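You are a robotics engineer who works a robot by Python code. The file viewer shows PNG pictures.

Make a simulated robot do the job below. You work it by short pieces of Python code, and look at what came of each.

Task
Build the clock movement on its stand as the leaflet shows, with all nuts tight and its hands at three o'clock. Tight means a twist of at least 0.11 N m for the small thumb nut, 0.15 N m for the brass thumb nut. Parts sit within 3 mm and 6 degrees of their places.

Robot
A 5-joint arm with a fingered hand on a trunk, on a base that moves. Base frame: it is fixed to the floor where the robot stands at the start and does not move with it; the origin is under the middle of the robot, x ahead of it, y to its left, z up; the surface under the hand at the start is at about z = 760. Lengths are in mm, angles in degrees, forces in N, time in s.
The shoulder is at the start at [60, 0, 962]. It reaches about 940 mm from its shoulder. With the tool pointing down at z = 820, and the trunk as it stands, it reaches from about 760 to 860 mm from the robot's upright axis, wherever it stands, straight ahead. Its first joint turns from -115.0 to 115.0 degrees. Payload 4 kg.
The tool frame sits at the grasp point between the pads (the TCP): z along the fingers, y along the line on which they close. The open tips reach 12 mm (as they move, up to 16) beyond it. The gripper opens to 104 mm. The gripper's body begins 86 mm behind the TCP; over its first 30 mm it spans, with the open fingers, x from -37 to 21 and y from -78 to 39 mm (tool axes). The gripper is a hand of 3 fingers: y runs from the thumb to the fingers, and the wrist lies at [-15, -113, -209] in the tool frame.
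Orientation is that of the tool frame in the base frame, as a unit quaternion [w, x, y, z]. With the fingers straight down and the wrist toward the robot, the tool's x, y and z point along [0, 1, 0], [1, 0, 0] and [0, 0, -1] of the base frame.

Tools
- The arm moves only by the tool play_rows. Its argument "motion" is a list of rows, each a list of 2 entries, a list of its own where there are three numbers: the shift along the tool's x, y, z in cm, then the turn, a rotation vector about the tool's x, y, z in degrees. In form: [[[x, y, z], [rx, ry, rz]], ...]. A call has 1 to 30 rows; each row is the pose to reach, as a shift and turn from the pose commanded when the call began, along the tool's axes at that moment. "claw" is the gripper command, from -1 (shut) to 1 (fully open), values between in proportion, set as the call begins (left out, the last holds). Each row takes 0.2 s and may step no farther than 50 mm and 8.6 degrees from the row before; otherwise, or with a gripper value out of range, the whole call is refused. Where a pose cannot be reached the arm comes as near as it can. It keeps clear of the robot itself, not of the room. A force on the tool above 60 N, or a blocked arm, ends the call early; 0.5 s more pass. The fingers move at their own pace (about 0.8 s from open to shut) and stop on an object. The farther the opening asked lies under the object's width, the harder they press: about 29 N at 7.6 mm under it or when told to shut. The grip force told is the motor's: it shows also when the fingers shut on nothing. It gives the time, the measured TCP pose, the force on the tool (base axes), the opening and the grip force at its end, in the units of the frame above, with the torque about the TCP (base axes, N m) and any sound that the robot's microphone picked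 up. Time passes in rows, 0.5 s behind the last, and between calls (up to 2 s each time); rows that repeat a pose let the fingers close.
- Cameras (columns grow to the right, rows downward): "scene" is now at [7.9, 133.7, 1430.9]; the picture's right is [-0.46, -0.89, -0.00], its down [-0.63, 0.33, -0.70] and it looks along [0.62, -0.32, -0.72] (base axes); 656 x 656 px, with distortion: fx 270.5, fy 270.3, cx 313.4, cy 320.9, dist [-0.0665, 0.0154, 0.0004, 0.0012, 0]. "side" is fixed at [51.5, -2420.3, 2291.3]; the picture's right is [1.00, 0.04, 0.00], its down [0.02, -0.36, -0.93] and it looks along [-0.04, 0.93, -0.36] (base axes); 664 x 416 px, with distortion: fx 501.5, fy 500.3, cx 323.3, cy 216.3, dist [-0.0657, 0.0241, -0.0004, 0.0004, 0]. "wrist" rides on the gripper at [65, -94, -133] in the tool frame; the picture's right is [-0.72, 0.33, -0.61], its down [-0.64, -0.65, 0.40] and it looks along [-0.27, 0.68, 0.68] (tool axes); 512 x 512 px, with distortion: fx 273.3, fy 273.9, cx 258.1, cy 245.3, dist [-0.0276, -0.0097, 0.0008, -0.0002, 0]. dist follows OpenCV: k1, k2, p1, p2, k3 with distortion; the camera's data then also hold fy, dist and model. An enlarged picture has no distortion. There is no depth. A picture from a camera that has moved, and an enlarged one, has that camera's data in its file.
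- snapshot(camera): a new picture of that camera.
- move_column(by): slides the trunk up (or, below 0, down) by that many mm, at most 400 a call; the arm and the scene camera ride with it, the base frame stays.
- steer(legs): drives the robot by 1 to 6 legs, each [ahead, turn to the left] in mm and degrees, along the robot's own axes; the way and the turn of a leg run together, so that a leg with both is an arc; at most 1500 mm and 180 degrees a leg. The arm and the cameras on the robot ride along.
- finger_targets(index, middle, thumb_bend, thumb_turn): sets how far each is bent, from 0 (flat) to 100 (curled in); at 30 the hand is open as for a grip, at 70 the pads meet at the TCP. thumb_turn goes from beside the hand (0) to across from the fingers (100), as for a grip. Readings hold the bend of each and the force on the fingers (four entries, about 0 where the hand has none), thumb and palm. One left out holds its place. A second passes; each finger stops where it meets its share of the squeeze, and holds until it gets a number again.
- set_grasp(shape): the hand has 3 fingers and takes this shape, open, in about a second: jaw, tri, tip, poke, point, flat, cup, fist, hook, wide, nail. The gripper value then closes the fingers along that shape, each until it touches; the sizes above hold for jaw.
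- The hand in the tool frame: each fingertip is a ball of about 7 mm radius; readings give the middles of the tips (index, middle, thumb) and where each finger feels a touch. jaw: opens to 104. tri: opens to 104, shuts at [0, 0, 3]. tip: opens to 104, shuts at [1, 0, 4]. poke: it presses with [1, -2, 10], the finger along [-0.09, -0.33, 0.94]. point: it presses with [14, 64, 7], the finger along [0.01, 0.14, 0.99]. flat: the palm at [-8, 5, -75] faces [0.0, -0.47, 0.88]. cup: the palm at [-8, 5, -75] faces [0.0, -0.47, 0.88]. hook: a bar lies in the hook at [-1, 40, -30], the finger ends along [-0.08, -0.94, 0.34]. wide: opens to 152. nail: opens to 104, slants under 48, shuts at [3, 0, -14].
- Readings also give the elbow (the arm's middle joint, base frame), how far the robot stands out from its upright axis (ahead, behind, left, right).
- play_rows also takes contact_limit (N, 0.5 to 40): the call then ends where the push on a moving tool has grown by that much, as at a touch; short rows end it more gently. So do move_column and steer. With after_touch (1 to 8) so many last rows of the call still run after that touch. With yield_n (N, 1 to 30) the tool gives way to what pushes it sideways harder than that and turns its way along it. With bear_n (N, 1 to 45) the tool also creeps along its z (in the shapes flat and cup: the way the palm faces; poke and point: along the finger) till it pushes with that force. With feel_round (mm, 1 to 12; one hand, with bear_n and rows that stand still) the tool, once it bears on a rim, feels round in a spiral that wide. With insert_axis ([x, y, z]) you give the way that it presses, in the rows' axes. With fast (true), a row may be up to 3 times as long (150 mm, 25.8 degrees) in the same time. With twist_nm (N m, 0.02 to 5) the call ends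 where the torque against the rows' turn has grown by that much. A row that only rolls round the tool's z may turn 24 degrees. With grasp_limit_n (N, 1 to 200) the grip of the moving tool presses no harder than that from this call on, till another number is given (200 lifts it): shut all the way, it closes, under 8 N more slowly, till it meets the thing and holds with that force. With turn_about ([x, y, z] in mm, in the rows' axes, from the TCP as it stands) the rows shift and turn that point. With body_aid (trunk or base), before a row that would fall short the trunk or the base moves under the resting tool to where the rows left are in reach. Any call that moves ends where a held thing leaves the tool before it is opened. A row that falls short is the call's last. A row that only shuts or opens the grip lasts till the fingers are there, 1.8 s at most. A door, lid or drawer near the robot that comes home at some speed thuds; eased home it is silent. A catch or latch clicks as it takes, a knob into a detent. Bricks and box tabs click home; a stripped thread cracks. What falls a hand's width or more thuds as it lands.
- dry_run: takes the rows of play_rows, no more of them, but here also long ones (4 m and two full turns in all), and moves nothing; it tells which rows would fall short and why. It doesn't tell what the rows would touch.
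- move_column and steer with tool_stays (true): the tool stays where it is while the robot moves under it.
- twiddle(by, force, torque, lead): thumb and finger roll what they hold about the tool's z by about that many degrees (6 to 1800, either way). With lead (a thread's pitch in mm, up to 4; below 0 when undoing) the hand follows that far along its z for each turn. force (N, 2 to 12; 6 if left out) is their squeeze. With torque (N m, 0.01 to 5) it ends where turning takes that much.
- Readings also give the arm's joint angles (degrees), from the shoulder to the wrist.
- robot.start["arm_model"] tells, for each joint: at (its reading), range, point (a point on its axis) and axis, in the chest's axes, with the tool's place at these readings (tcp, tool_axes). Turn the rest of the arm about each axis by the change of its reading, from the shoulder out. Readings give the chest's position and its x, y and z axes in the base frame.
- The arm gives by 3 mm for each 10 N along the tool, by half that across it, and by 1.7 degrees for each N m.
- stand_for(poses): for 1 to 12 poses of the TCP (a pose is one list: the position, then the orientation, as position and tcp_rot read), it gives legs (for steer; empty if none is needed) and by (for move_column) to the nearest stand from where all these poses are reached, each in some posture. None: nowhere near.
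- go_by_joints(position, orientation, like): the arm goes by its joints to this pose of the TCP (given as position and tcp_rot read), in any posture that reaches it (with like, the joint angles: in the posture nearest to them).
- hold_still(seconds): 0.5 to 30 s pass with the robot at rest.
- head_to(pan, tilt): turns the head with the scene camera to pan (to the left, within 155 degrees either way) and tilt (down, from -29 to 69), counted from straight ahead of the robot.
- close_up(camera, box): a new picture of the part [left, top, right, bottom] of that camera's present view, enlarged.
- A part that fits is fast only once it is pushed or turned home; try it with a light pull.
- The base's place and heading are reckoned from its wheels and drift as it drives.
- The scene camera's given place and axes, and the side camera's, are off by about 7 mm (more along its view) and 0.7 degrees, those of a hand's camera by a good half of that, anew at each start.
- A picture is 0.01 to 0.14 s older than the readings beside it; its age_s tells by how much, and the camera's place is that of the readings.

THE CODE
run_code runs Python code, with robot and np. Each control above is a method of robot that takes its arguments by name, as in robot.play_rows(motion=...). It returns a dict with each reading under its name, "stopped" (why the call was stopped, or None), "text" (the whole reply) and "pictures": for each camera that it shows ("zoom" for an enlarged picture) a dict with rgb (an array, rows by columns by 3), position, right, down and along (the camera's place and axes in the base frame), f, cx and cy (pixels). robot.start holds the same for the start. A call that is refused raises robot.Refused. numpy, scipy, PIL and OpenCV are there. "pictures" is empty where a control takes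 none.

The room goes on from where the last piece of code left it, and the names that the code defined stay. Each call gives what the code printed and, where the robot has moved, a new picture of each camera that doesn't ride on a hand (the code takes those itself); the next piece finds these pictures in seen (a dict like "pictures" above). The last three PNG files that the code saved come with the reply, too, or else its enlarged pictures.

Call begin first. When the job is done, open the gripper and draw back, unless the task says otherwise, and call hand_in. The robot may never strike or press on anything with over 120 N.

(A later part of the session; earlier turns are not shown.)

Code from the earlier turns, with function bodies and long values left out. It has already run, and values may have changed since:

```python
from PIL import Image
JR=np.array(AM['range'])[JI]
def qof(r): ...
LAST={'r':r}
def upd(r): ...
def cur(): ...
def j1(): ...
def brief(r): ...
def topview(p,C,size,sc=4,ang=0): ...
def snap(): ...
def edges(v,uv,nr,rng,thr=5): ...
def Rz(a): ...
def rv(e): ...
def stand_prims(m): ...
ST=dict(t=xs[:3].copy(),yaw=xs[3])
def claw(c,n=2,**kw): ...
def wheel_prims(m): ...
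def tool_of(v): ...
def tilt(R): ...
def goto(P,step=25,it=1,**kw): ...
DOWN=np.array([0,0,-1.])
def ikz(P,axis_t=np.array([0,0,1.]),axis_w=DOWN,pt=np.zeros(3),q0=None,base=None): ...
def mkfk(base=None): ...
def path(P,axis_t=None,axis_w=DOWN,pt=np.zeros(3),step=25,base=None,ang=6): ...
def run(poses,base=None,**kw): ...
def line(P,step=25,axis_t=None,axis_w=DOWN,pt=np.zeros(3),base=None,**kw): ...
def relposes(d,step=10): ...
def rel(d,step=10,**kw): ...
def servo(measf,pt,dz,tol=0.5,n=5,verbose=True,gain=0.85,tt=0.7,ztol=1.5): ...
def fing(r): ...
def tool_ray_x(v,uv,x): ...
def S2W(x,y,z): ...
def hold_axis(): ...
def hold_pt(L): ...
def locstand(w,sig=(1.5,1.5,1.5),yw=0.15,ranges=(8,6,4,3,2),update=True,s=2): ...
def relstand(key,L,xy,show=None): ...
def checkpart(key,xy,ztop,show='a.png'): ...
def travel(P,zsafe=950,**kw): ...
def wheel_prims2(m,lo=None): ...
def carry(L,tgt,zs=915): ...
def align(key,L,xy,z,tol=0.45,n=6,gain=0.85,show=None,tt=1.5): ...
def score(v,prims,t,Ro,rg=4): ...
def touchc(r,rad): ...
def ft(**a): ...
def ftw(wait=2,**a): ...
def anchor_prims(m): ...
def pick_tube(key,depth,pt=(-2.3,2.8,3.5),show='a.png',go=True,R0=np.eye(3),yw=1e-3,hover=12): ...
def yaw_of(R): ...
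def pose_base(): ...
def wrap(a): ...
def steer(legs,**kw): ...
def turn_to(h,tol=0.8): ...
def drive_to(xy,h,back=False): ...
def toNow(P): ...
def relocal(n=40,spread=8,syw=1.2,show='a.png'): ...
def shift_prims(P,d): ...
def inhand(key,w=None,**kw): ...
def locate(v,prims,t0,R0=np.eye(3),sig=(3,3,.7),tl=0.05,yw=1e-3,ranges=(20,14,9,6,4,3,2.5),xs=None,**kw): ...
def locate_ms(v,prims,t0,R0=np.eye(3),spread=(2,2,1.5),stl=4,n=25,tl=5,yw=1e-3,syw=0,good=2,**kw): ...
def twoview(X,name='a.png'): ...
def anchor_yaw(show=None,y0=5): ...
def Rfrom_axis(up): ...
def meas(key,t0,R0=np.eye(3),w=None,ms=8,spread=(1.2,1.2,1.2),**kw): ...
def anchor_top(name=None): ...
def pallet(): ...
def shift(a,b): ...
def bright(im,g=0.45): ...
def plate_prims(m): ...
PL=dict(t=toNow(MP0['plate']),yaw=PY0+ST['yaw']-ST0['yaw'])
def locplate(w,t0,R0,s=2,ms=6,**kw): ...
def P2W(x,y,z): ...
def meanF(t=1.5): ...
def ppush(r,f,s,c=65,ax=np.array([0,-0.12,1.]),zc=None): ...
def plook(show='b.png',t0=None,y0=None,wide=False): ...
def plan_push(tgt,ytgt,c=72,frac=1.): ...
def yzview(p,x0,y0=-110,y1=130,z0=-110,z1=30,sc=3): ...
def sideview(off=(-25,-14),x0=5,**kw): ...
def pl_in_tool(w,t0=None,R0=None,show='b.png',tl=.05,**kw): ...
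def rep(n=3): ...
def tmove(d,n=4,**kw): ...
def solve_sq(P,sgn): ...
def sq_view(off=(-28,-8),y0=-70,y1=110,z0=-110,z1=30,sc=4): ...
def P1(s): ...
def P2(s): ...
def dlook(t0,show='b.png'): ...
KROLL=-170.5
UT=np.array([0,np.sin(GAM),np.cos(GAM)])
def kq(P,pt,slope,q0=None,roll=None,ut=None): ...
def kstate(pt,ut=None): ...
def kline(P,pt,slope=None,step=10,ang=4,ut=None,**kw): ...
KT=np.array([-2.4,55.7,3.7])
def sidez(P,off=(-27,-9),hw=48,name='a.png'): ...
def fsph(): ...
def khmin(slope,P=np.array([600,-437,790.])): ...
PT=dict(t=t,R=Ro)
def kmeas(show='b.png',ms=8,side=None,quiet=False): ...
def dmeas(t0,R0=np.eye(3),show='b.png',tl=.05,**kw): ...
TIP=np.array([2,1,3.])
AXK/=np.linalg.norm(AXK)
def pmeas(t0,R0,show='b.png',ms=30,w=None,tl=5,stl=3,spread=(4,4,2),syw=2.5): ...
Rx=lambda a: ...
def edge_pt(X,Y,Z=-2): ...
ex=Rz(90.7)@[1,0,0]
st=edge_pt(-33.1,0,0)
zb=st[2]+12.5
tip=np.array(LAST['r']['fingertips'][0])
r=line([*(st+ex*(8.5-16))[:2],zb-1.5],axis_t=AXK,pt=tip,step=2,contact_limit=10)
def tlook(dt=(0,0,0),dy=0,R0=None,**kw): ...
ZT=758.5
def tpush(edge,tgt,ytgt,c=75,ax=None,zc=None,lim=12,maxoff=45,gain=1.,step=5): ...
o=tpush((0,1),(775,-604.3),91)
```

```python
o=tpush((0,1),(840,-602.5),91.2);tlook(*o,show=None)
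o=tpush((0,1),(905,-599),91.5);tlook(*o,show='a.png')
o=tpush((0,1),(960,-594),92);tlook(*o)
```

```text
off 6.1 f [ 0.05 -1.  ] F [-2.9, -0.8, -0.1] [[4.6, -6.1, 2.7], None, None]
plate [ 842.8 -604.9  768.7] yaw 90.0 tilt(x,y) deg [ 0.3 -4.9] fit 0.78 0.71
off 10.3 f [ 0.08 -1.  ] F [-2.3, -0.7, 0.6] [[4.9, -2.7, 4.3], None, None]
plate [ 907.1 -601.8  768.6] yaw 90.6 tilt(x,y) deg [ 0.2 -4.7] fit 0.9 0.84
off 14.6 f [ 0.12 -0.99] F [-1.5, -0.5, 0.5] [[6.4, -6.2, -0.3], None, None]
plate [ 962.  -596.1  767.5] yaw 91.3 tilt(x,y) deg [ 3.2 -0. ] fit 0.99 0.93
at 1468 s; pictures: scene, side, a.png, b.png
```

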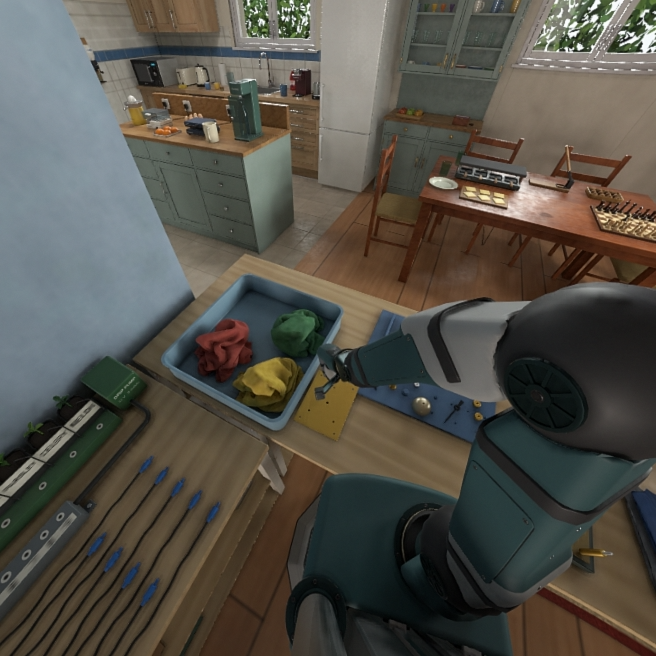

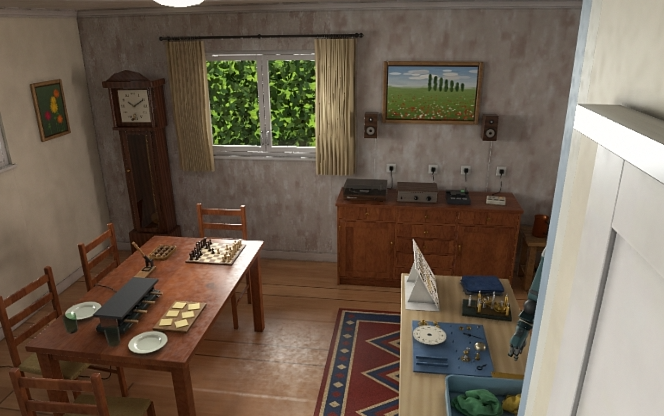

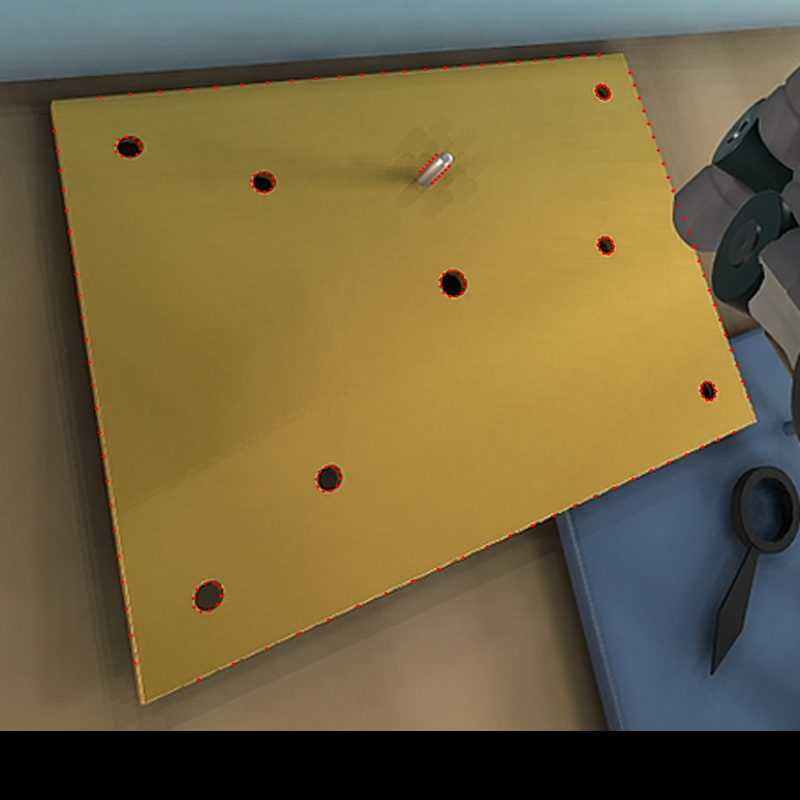

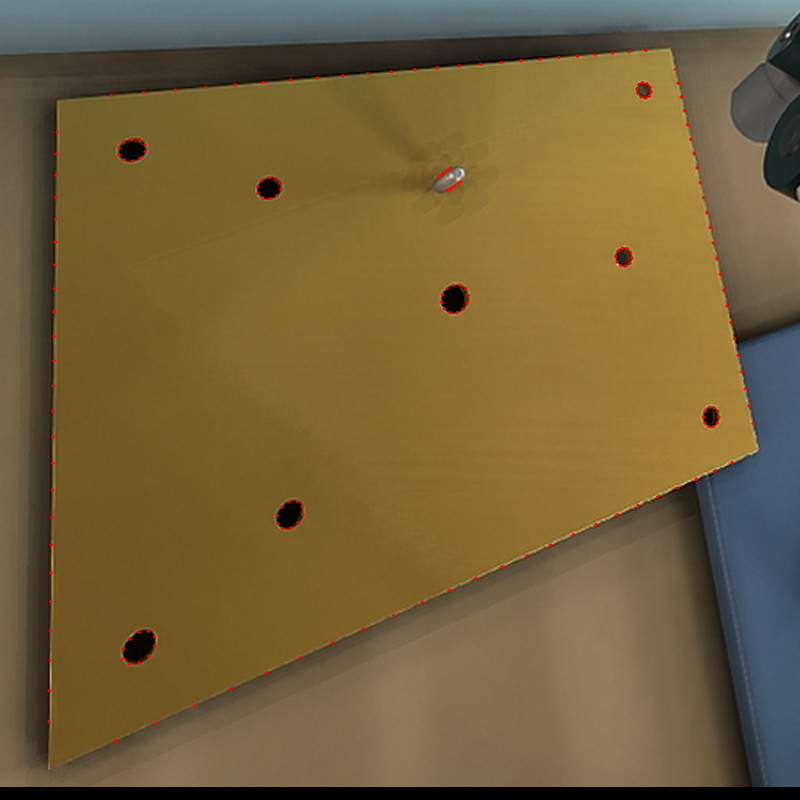

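```python
o=tpush((0,1),(995,-589),92,zc=ZT+10.3);tlook(o[0]+[0,0,-4],R0=Rz(92))
upd(robot.head_to(pan=-150,tilt=45));s=robot.snapshot(camera='scene')['pictures']['scene'];SB=[s]
upd(robot.head_to(pan=150,tilt=45));s=robot.snapshot(camera='scene')['pictures']['scene'];SB.append(s)
upd(robot.head_to(pan=0,tilt=50))
Image.fromarray(np.hstack([a['rgb'] for a in SB])).save('a.png')
```

```text
off 19.7 f [ 0.18 -0.98] F [-2.4, -1.3, 3.4] [[2.4, 4.2, 9.5], None, None]
plate [ 986.  -593.   762.7] yaw 92.4 tilt(x,y) deg [ 0. -0.] fit 1.0 0.94
at 1489 s; pictures: scene, side, b.png, a.png
```

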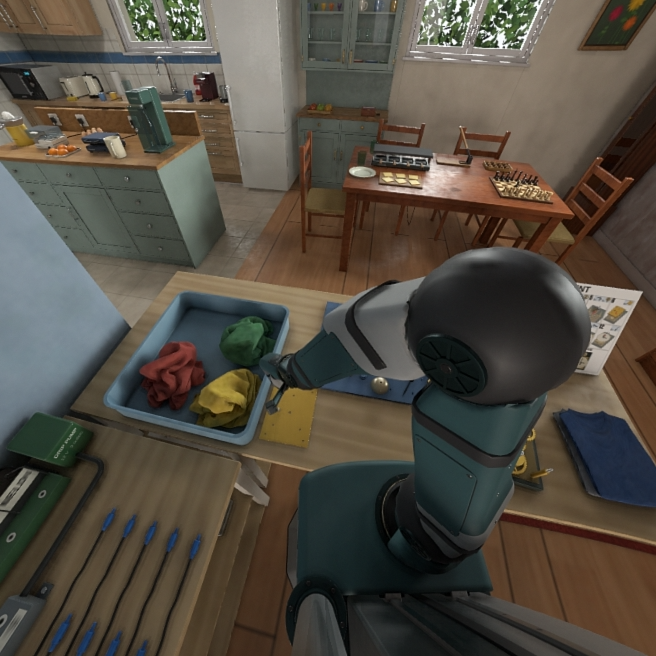

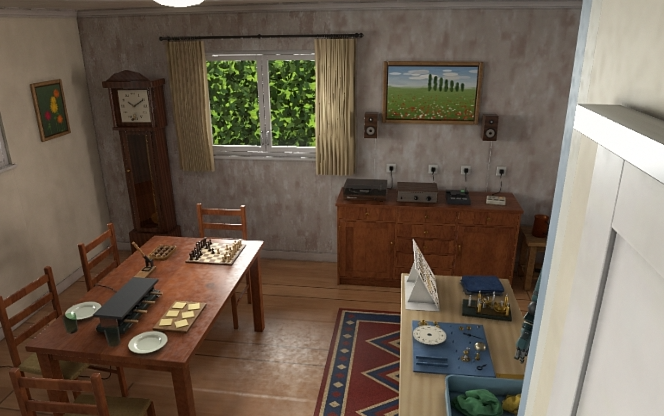

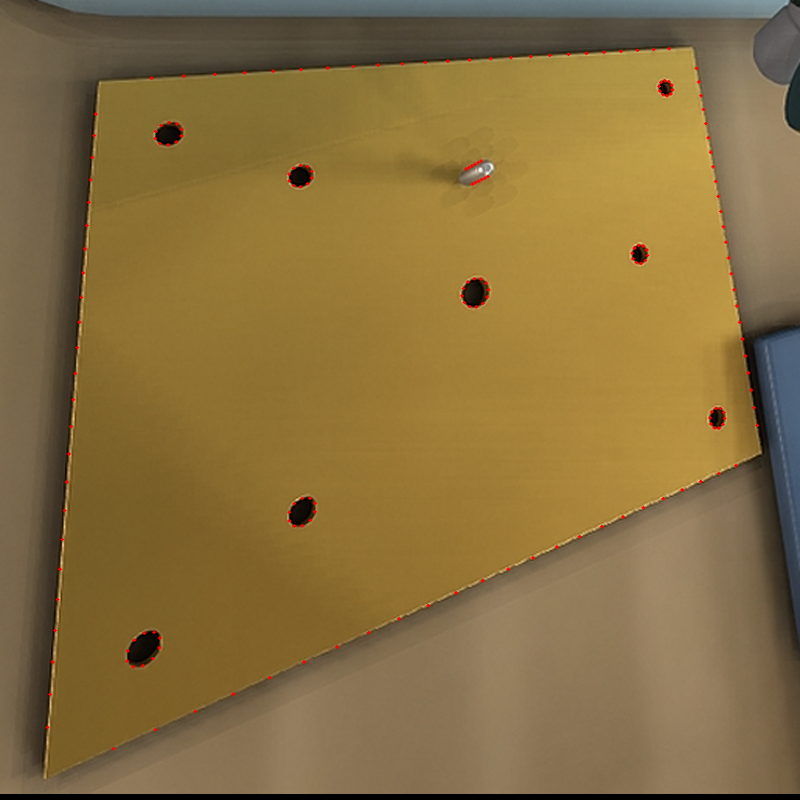

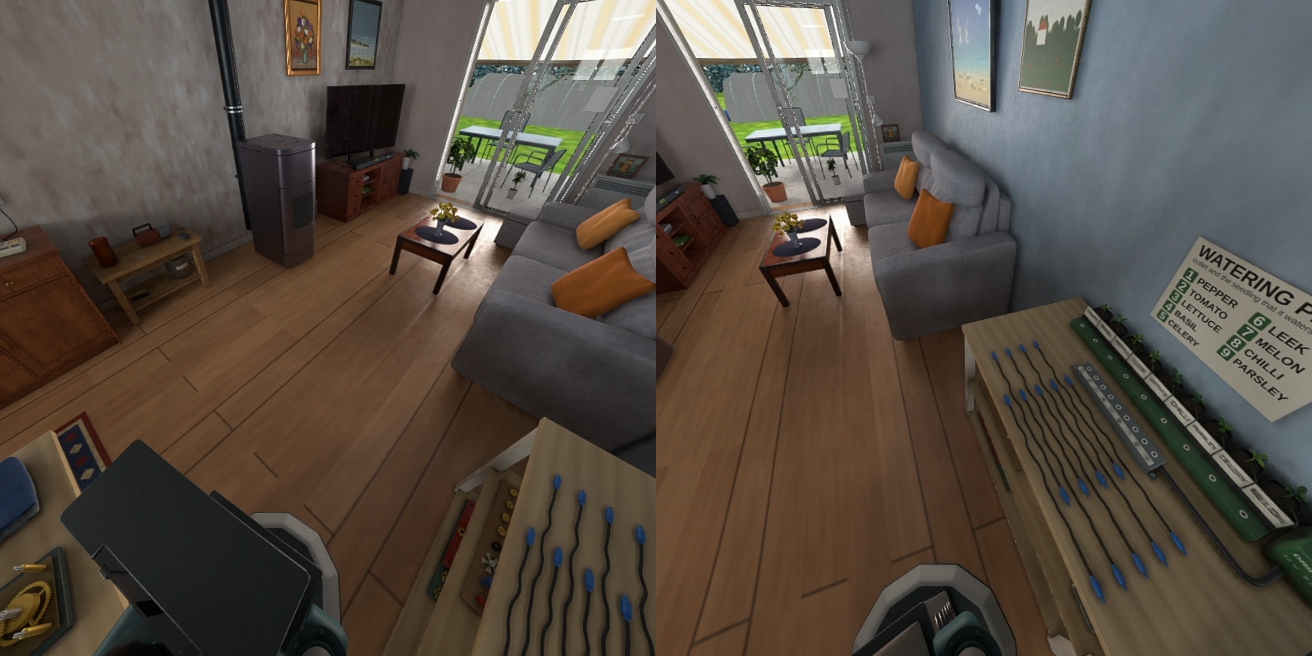

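```python
line([820,-420,980])
steer([[-400,0]]);print(pose_base(),j1())
tlook(spread=(10,10,1),ms=60,tl=.3,stl=0)
def spush(d,lim=12):
    d=np.array(d,float);L=np.linalg.norm(d);u=np.r_[d/L,0];st=edge_pt(-33.1,0,0);zb=st[2]+12.5;tip=np.array(LAST['r']['fingertips'][0])
    line([*(st-u*16)[:2],zb+40],axis_t=AXK,pt=tip);line([*(st-u*16)[:2],zb],axis_t=AXK,pt=tip,step=6,contact_limit=3)
    r=line([*(st+u*(L-8.5))[:2],zb],axis_t=AXK,pt=tip,step=4,contact_limit=lim);print(r['ft_force'],r.get('touch'))
    rel(-u*6+[0,0,3]);rel([0,0,45],step=20);return np.r_[d,0]
ex=Rz(PL['yaw'])@[1,0,0]
o=spush(ex[:2]*50);tlook(o,tl=.3,stl=0)
```

```text
[1656.7 -191.1 -167.3] [1591.9  -206.26 1097.17]
plate [ 989.7 -596.1  762.9] yaw 92.7 tilt(x,y) deg [-0. -0.] fit 0.88 0.83
[1.8, 0.0, -0.4] [[-2.1, 4.2, 1.9], None, None]
plate [ 983.3 -555.2  761.8] yaw 92.5 tilt(x,y) deg [-0.1 -0. ] fit 0.91 0.86
at 1508 s; pictures: scene, side, b.png
```

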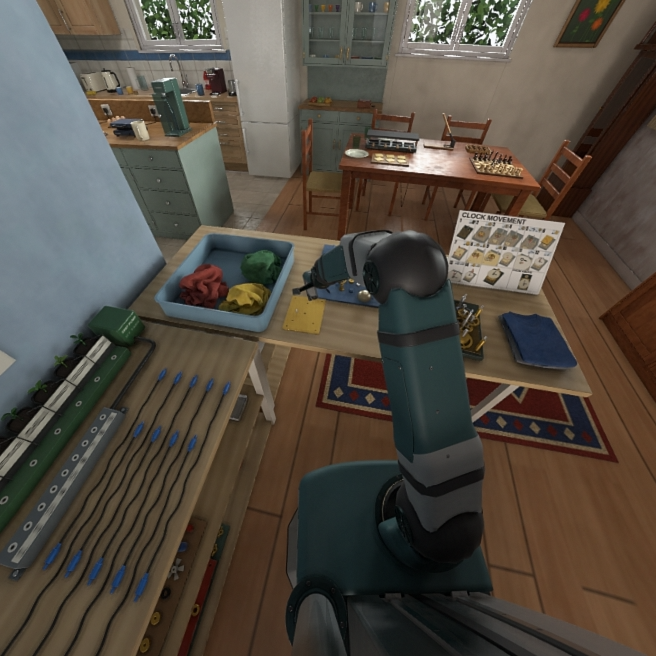

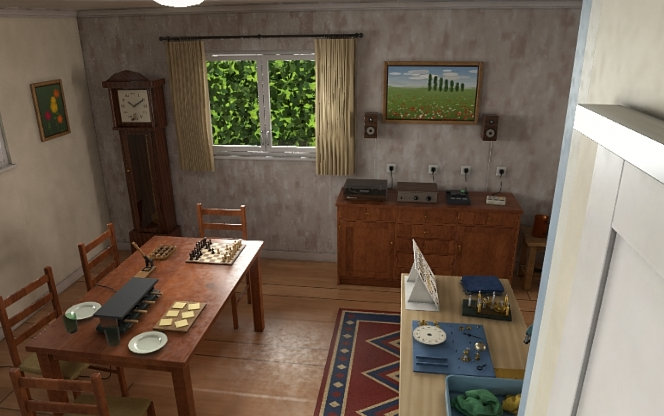

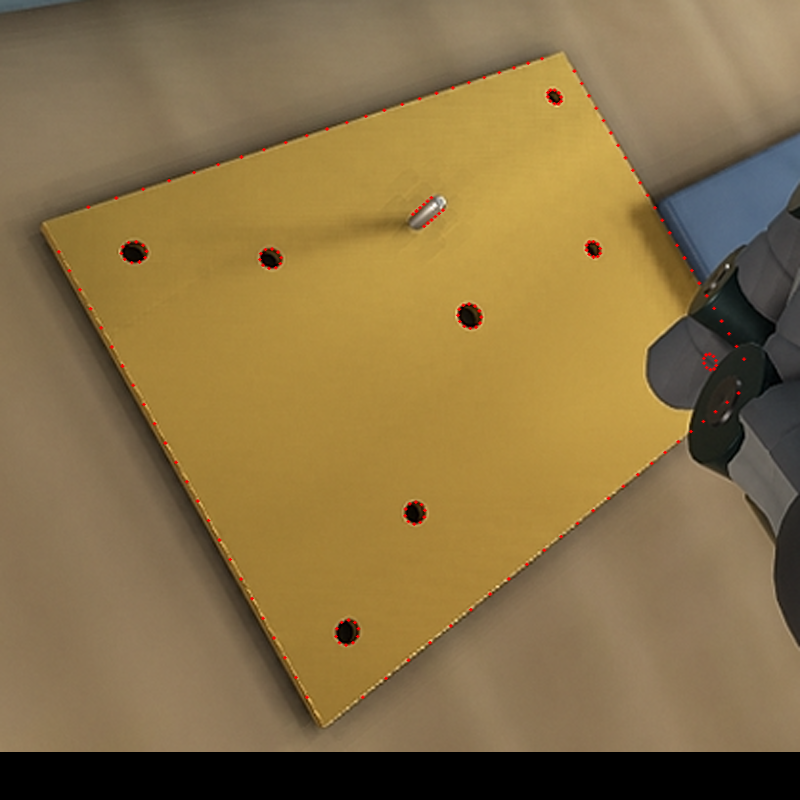

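```python
a=np.radians(82);o=spush(np.array([np.cos(a),np.sin(a)])*32);tlook(o,tl=.3,stl=0,show='a.png')
o=tpush((-1,0),PT['t'][:2]+[12,70],91,c=70,zc=ZT+9,ax=np.array([0,-.2,.98]));tlook(*o,tl=.3,stl=0,spread=(8,8,1),ms=50)
```

```text
[-1.5, -0.5, 0.0] [[4.3, -2.4, 3.5], None, None]
plate [ 989.7 -533.1  762.3] yaw 95.8 tilt(x,y) deg [-0.2 -0. ] fit 0.92 0.86
STOP: stopped in row 9: the force on the tool changed by as much as was asked; the commanded pose now lies on the row's line, as far along as the tool got
touch z 767.8 off -23.7 f [ 0.97 -0.23] F [-1.3, -4.1, 3.6] [[-1.4, -1.2, 8.3], None, None]
plate [1006.4 -469.1  761. ] yaw 81.5 tilt(x,y) deg [-0.  -0.1] fit 0.93 0.87
at 1532 s; pictures: scene, side, a.png, b.png
```

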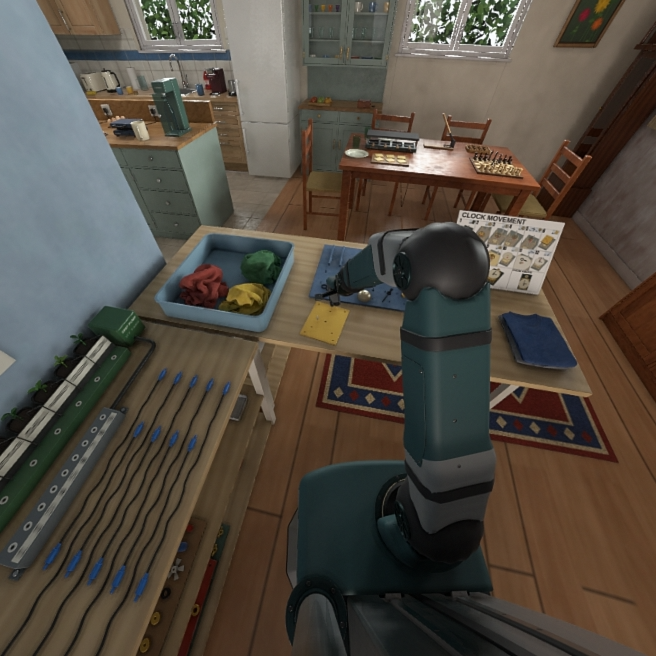

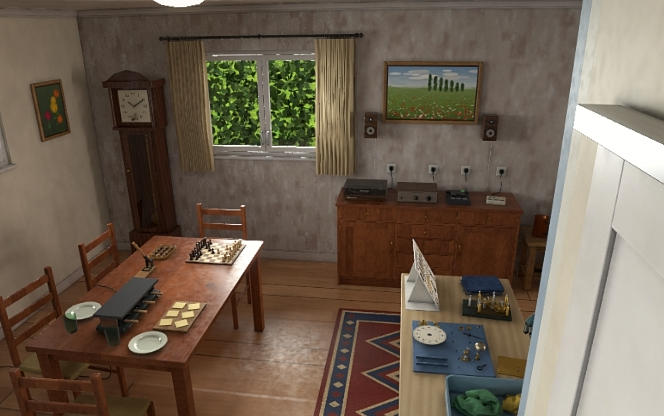

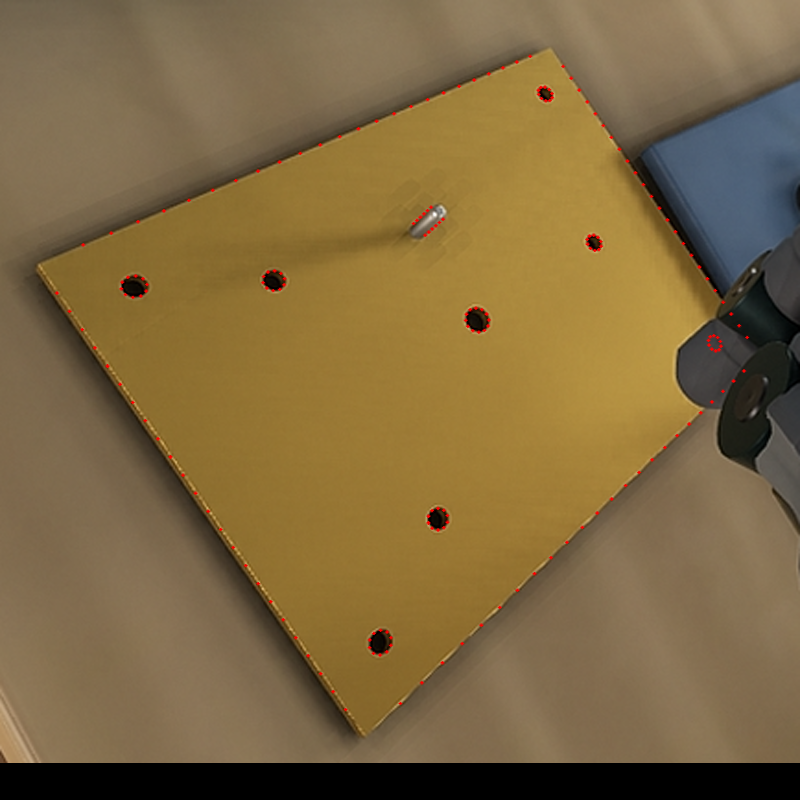

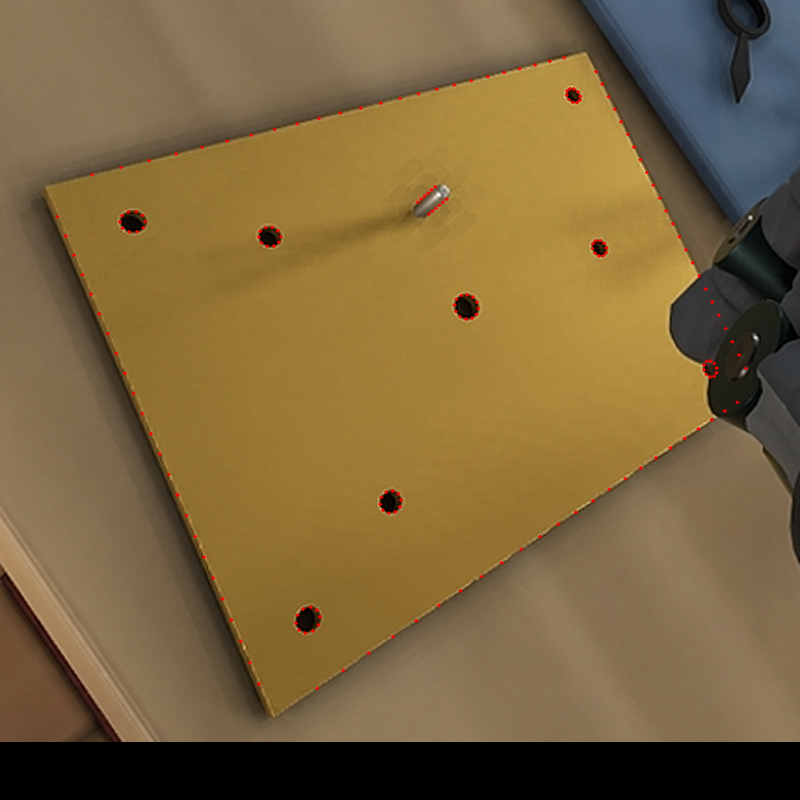

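```python
def npush(edge,L,dyaw,c=80,show='b.png',**kw):
    n=Rz(PL['yaw']+dyaw/2)[:2,:2]@np.array(edge,float)
    o=tpush(edge,PT['t'][:2]-n*L,PL['yaw']+dyaw,c=c,zc=ZT+9,ax=np.array([0,-.2,.98]),**kw);return tlook(*o,tl=.3,stl=0,spread=(8,8,1),ms=60,syw=4,show=show)
for k in range(3):
    s_=npush((-1,0),72,np.clip(90-PL['yaw'],-6,6))
    if s_<.6: break
```

```text
STOP: stopped in row 7: the force on the tool changed by as much as was asked; the commanded pose now lies on the row's line, as far along as the tool got
touch z 766.9 off 9.3 f [1. 0.] F [0.8, -2.2, 2.0] [[-2.4, -1.5, 8.1], None, None]
plate [1008.3 -402.2  762.3] yaw 90.6 tilt(x,y) deg [-0.1 -0. ] fit 0.91 0.88
STOP: stopped in row 9: the force on the tool changed by as much as was asked; the commanded pose now lies on the row's line, as far along as the tool got
touch z 767.8 off -0.9 f [1. 0.] F [-1.3, -2.3, -0.1] [[-1.8, -5.3, 7.5], None, None]
plate [1015.6 -333.7  762.7] yaw 89.5 tilt(x,y) deg [-0.3 -0.1] fit 0.91 0.88
STOP: stopped in row 8: the force on the tool changed by as much as was asked; the commanded pose now lies on the row's line, as far along as the tool got
touch z 768.2 off 0.8 f [ 1. -0.] F [0.6, -3.2, 0.8] [[-2.3, 1.4, 8.1], None, None]
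plate [1017.9 -264.3  761.7] yaw 88.6 tilt(x,y) deg [-0.2 -0. ] fit 0.95 0.92
at 1571 s; pictures: scene, side, b.png
```

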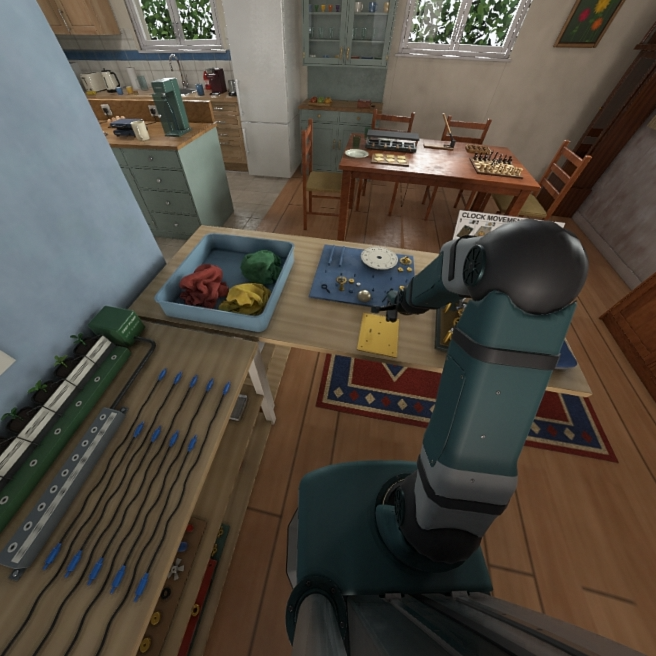

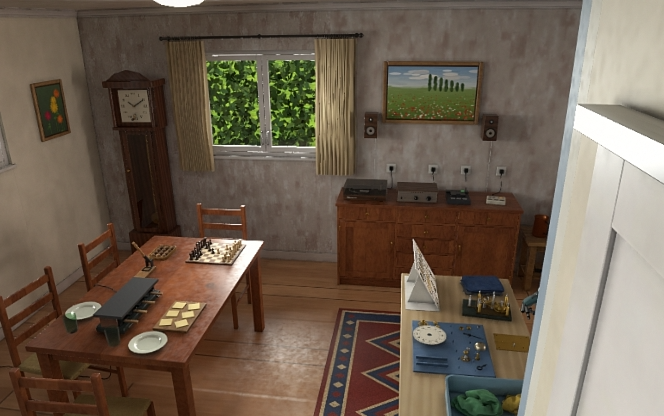

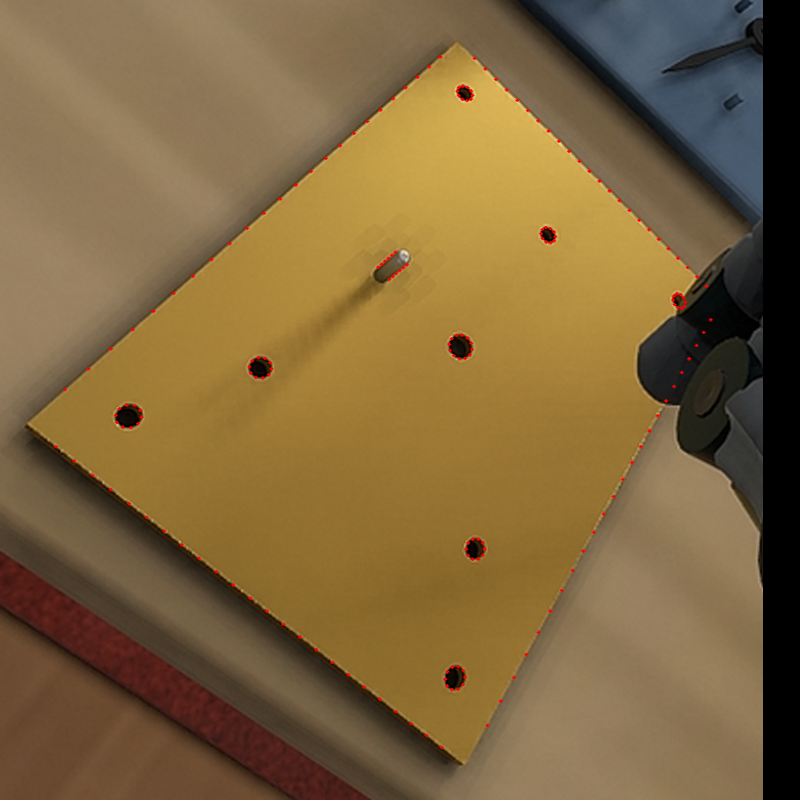

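```python
line([1120,-220,1000])
drive_to((1779,-74),180,back=True);print(j1())
d=ST['t'][:2]-j1()[:2];print(np.linalg.norm(d));d/=np.linalg.norm(d)
travel([*(ST['t'][:2]-25*d),975]);relocal(spread=10)
line([1080,-240,975])
tlook(tl=.3,stl=0,spread=(10,10,1),ms=80,syw=2)
w=snap();im,fnT=topview(w,[1120,-230,758.5],200,sc=4);Image.fromarray(im).save('c.png')
```

```text
base [1777.6  -77.5 -179.9]
[1713.2   -77.86 1096.99]
769.8537410732833
coarse [ -1.53 -11.4   -1.36] 0.9887391954644897 0.69
stand [951.29  17.14 785.04] 85.06687800669756 0.86 0.25
plate [1021.2 -274.4  762.3] yaw 89.1 tilt(x,y) deg [0. 0.] fit 0.94 0.91
at 1585 s; pictures: scene, side, a.png, b.png, c.png
```

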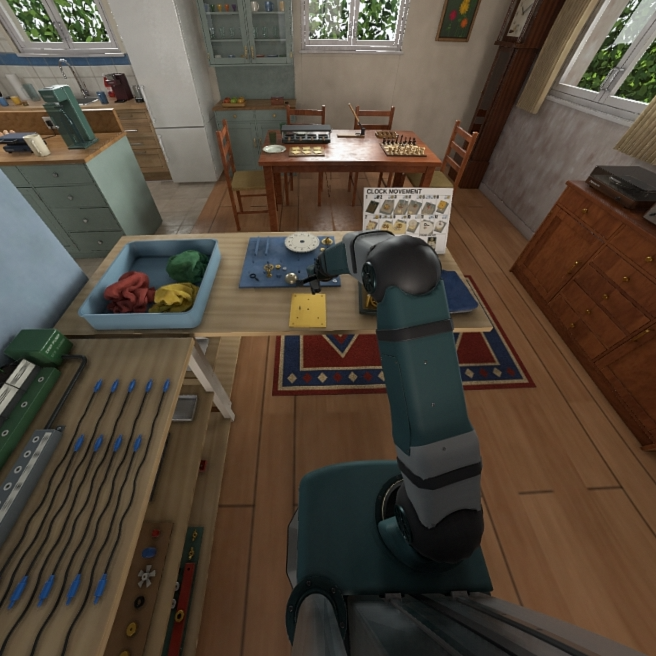

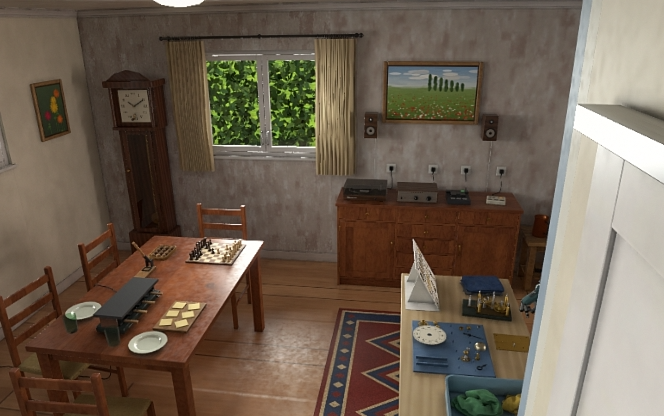

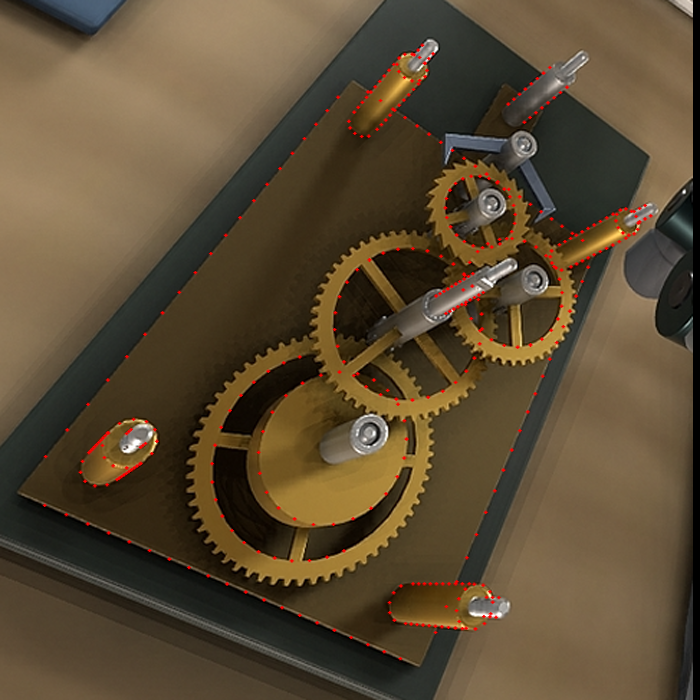

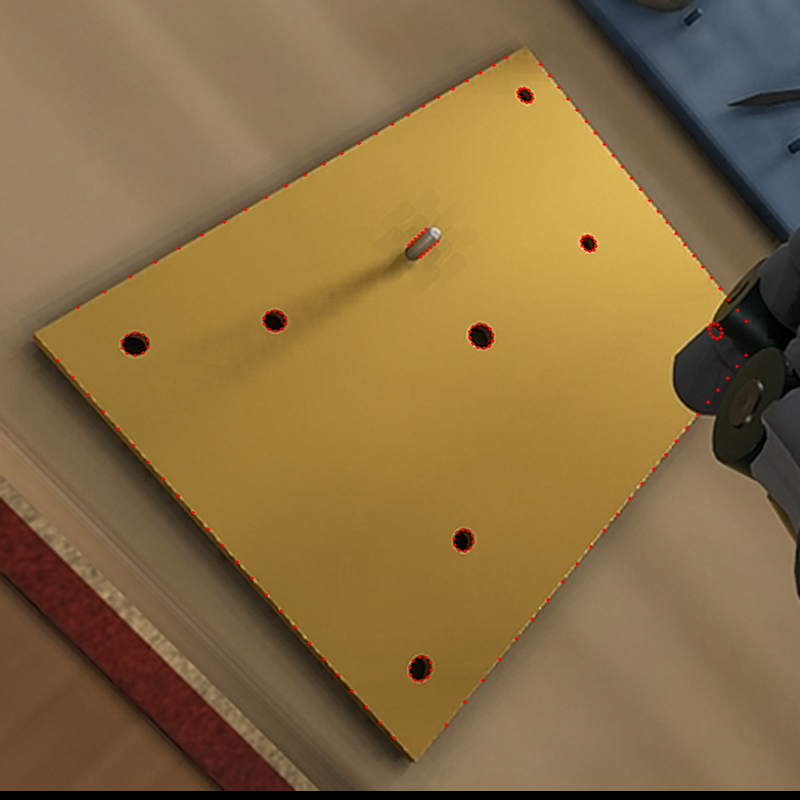

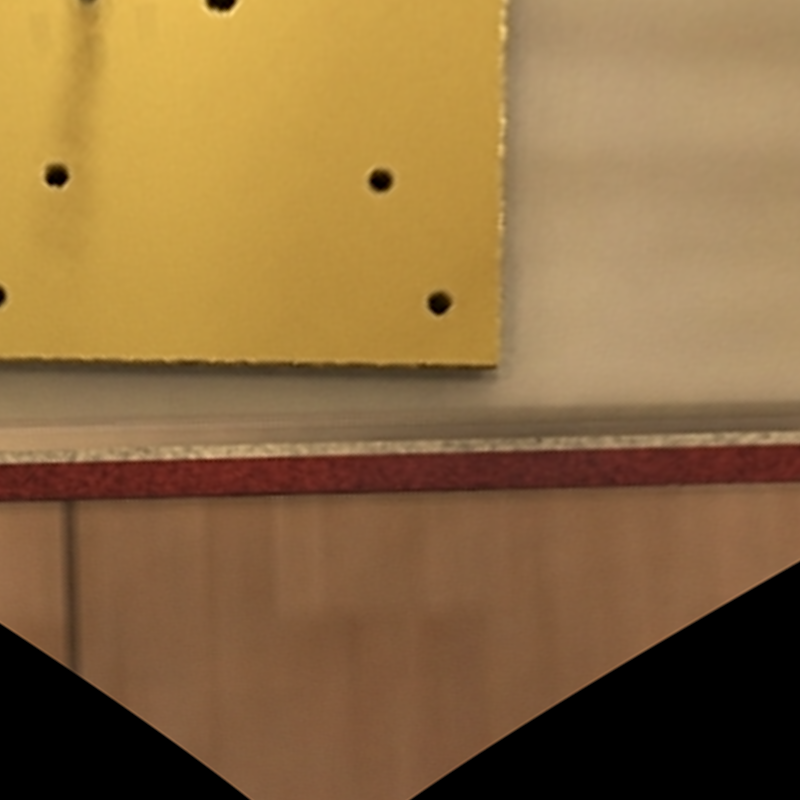

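```python
npush((-1,0),66,10,show=None)
print(PT['t'],PL['yaw'])
n=Rz(PL['yaw']+2)[:2,:2]@np.array([0,1.])
o=tpush((0,1),PT['t'][:2]-n*50,PL['yaw']+np.clip(103-PL['yaw'],-6,6),c=80,zc=ZT+9,ax=np.array([0,-.26,.966]));tlook(*o,tl=.3,stl=0,spread=(8,8,1),ms=60,syw=4)
```

```text
STOP: stopped in row 6: the force on the tool changed by as much as was asked; the commanded pose now lies on the row's line, as far along as the tool got
touch z 767.8 off 16.9 f [ 1. -0.] F [1.0, -2.4, 0.7] [[-3.1, 3.1, 9.2], None, None]
plate [1010.  -213.5  761.6] yaw 105.3 tilt(x,y) deg [-0.2  0. ] fit 0.98 0.95
[1010.04 -213.45  761.61] 105.34826010997617
STOP: stopped in row 9: the force on the tool changed by as much as was asked; the commanded pose now lies on the row's line, as far along as the tool got
touch z 766.6 off 0.1 f [ 0.06 -1.  ] F [-1.4, -1.3, 5.6] [[3.9, 2.3, 10.1], None, None]
plate [1061.2 -199.5  761.4] yaw 104.7 tilt(x,y) deg [-0.3  0. ] fit 0.26 0.23
at 1611 s; pictures: scene, side, b.png
```

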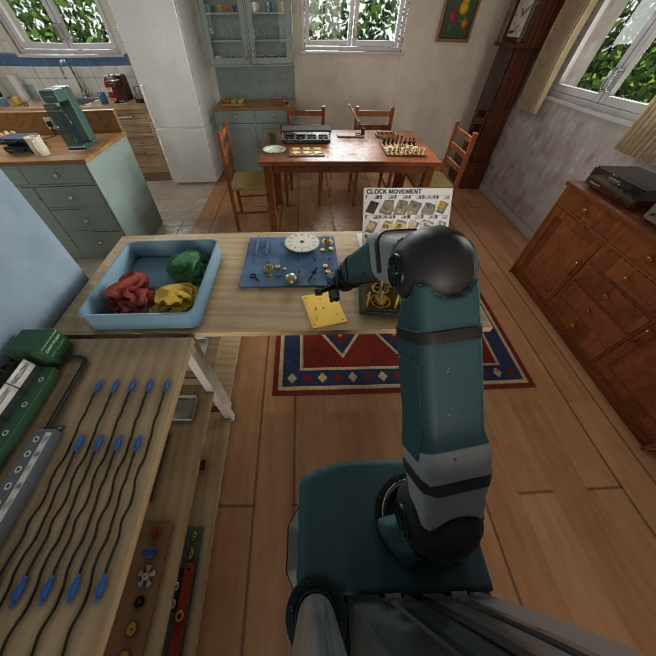

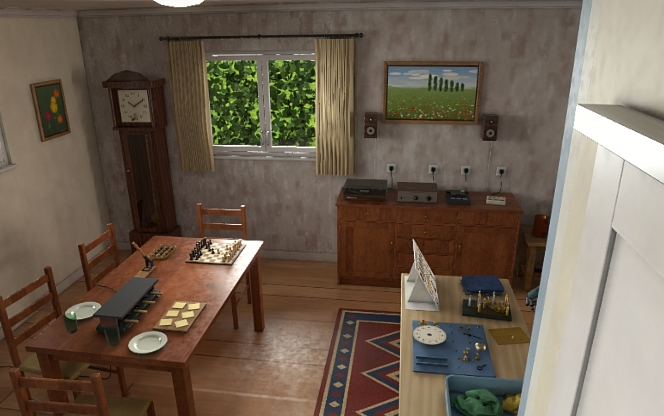

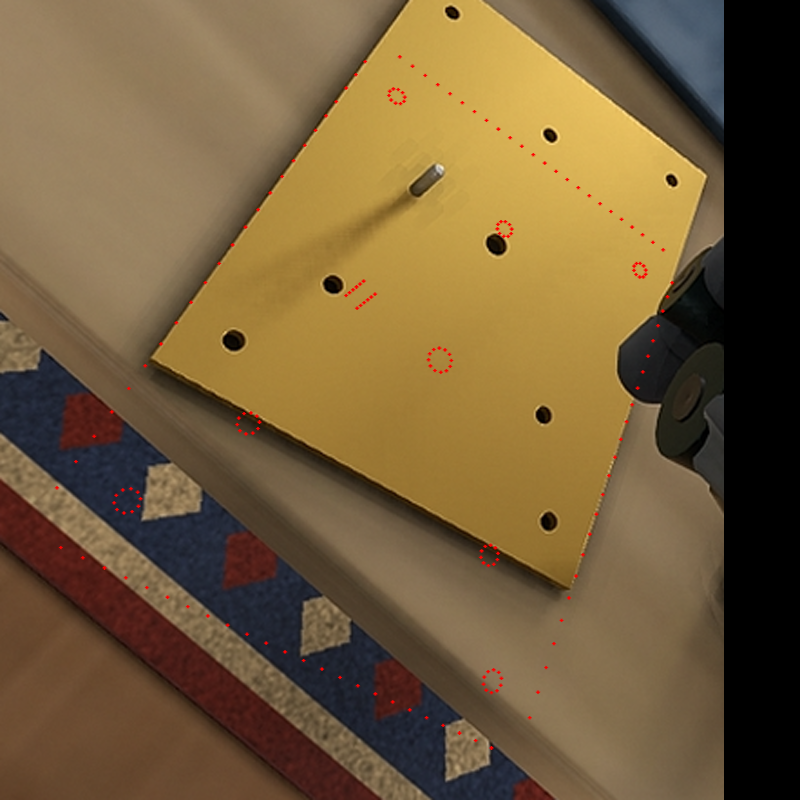

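```python
PT.update(t=np.array([1014,-212.5,762.]),R=Rz(105));tlook(tl=.3,stl=0,spread=(6,6,1),ms=60,show=None)
a=np.radians(25);o=spush(np.array([np.cos(a),np.sin(a)])*34);tlook(o*.8,dy=6,tl=.3,stl=0,spread=(8,8,1),ms=80,syw=5)
```

```text
plate [1013.7 -212.   762.8] yaw 104.8 tilt(x,y) deg [0.1 0. ] fit 0.96 0.94
[-1.6, -0.6, -0.1] [[3.9, -6.9, 1.5], None, None]
plate [1044.  -201.7  762.3] yaw 115.5 tilt(x,y) deg [-0.3 -0. ] fit 0.99 0.95
at 1622 s; pictures: scene, side, b.png
```

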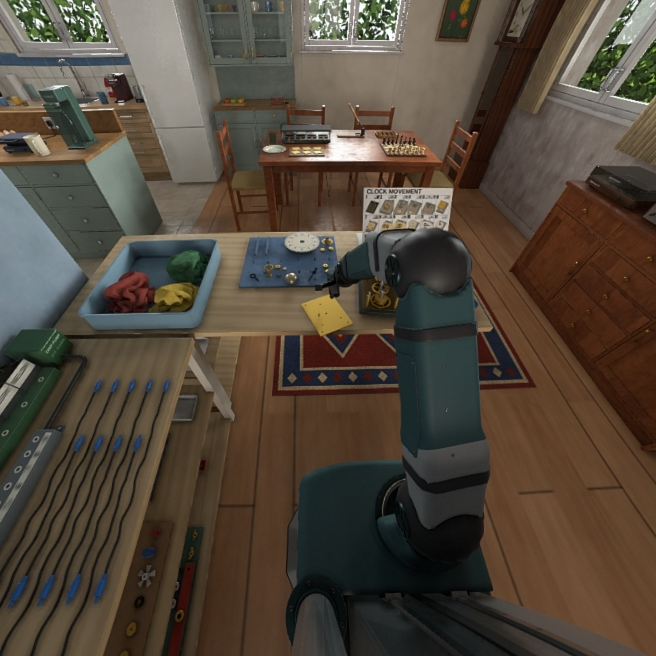

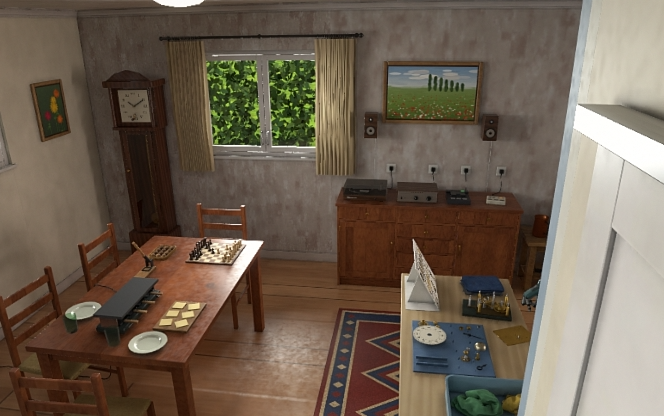

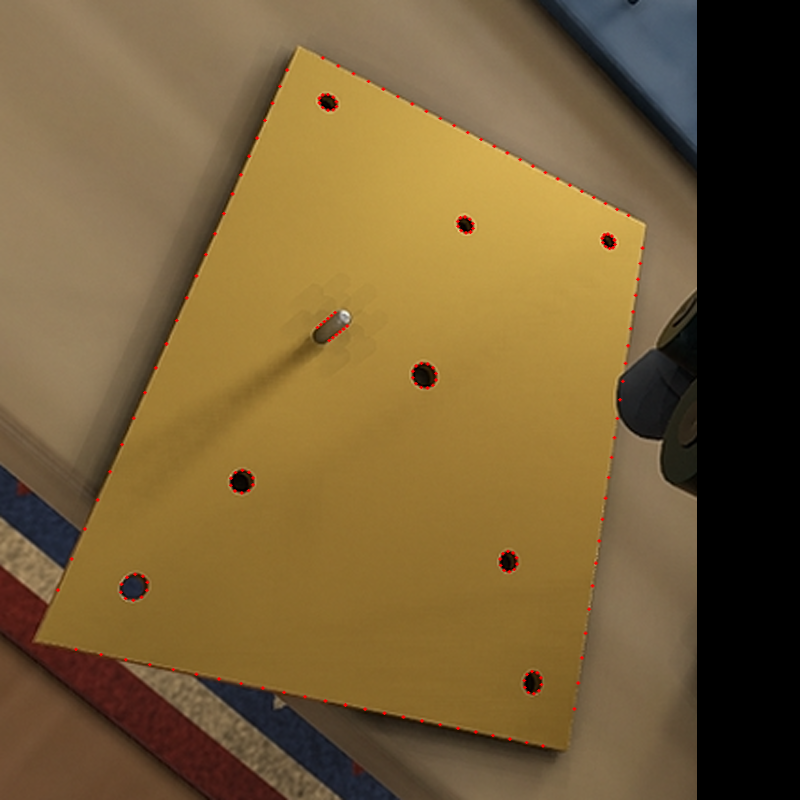

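```python
import inspect, time
s=robot.snapshot(camera='scene');Image.fromarray(s['pictures']['scene']['rgb']).resize((1000,1000)).save('a.png')
w=snap();Image.fromarray(w['rgb']).resize((800,800)).save('c.png')
pmeas(PT['t'],PT['R'],w=w,tl=.3,stl=0)
print(KT,UT,KROLL,JR)
```

```text
plate [1044.1 -201.7  762.5] yaw 115.5 tilt(x,y) deg [-0.4  0. ] fit 0.99 0.95
[-2.4 55.7  3.7] [0.   0.19 0.98] -170.5 [[-112.  112.]
 [ -18.  155.]
 [   2.  147.]
 [-115.  115.]
 [-172.  172.]]
at 1622 s; pictures: a.png, c.png, b.png
```

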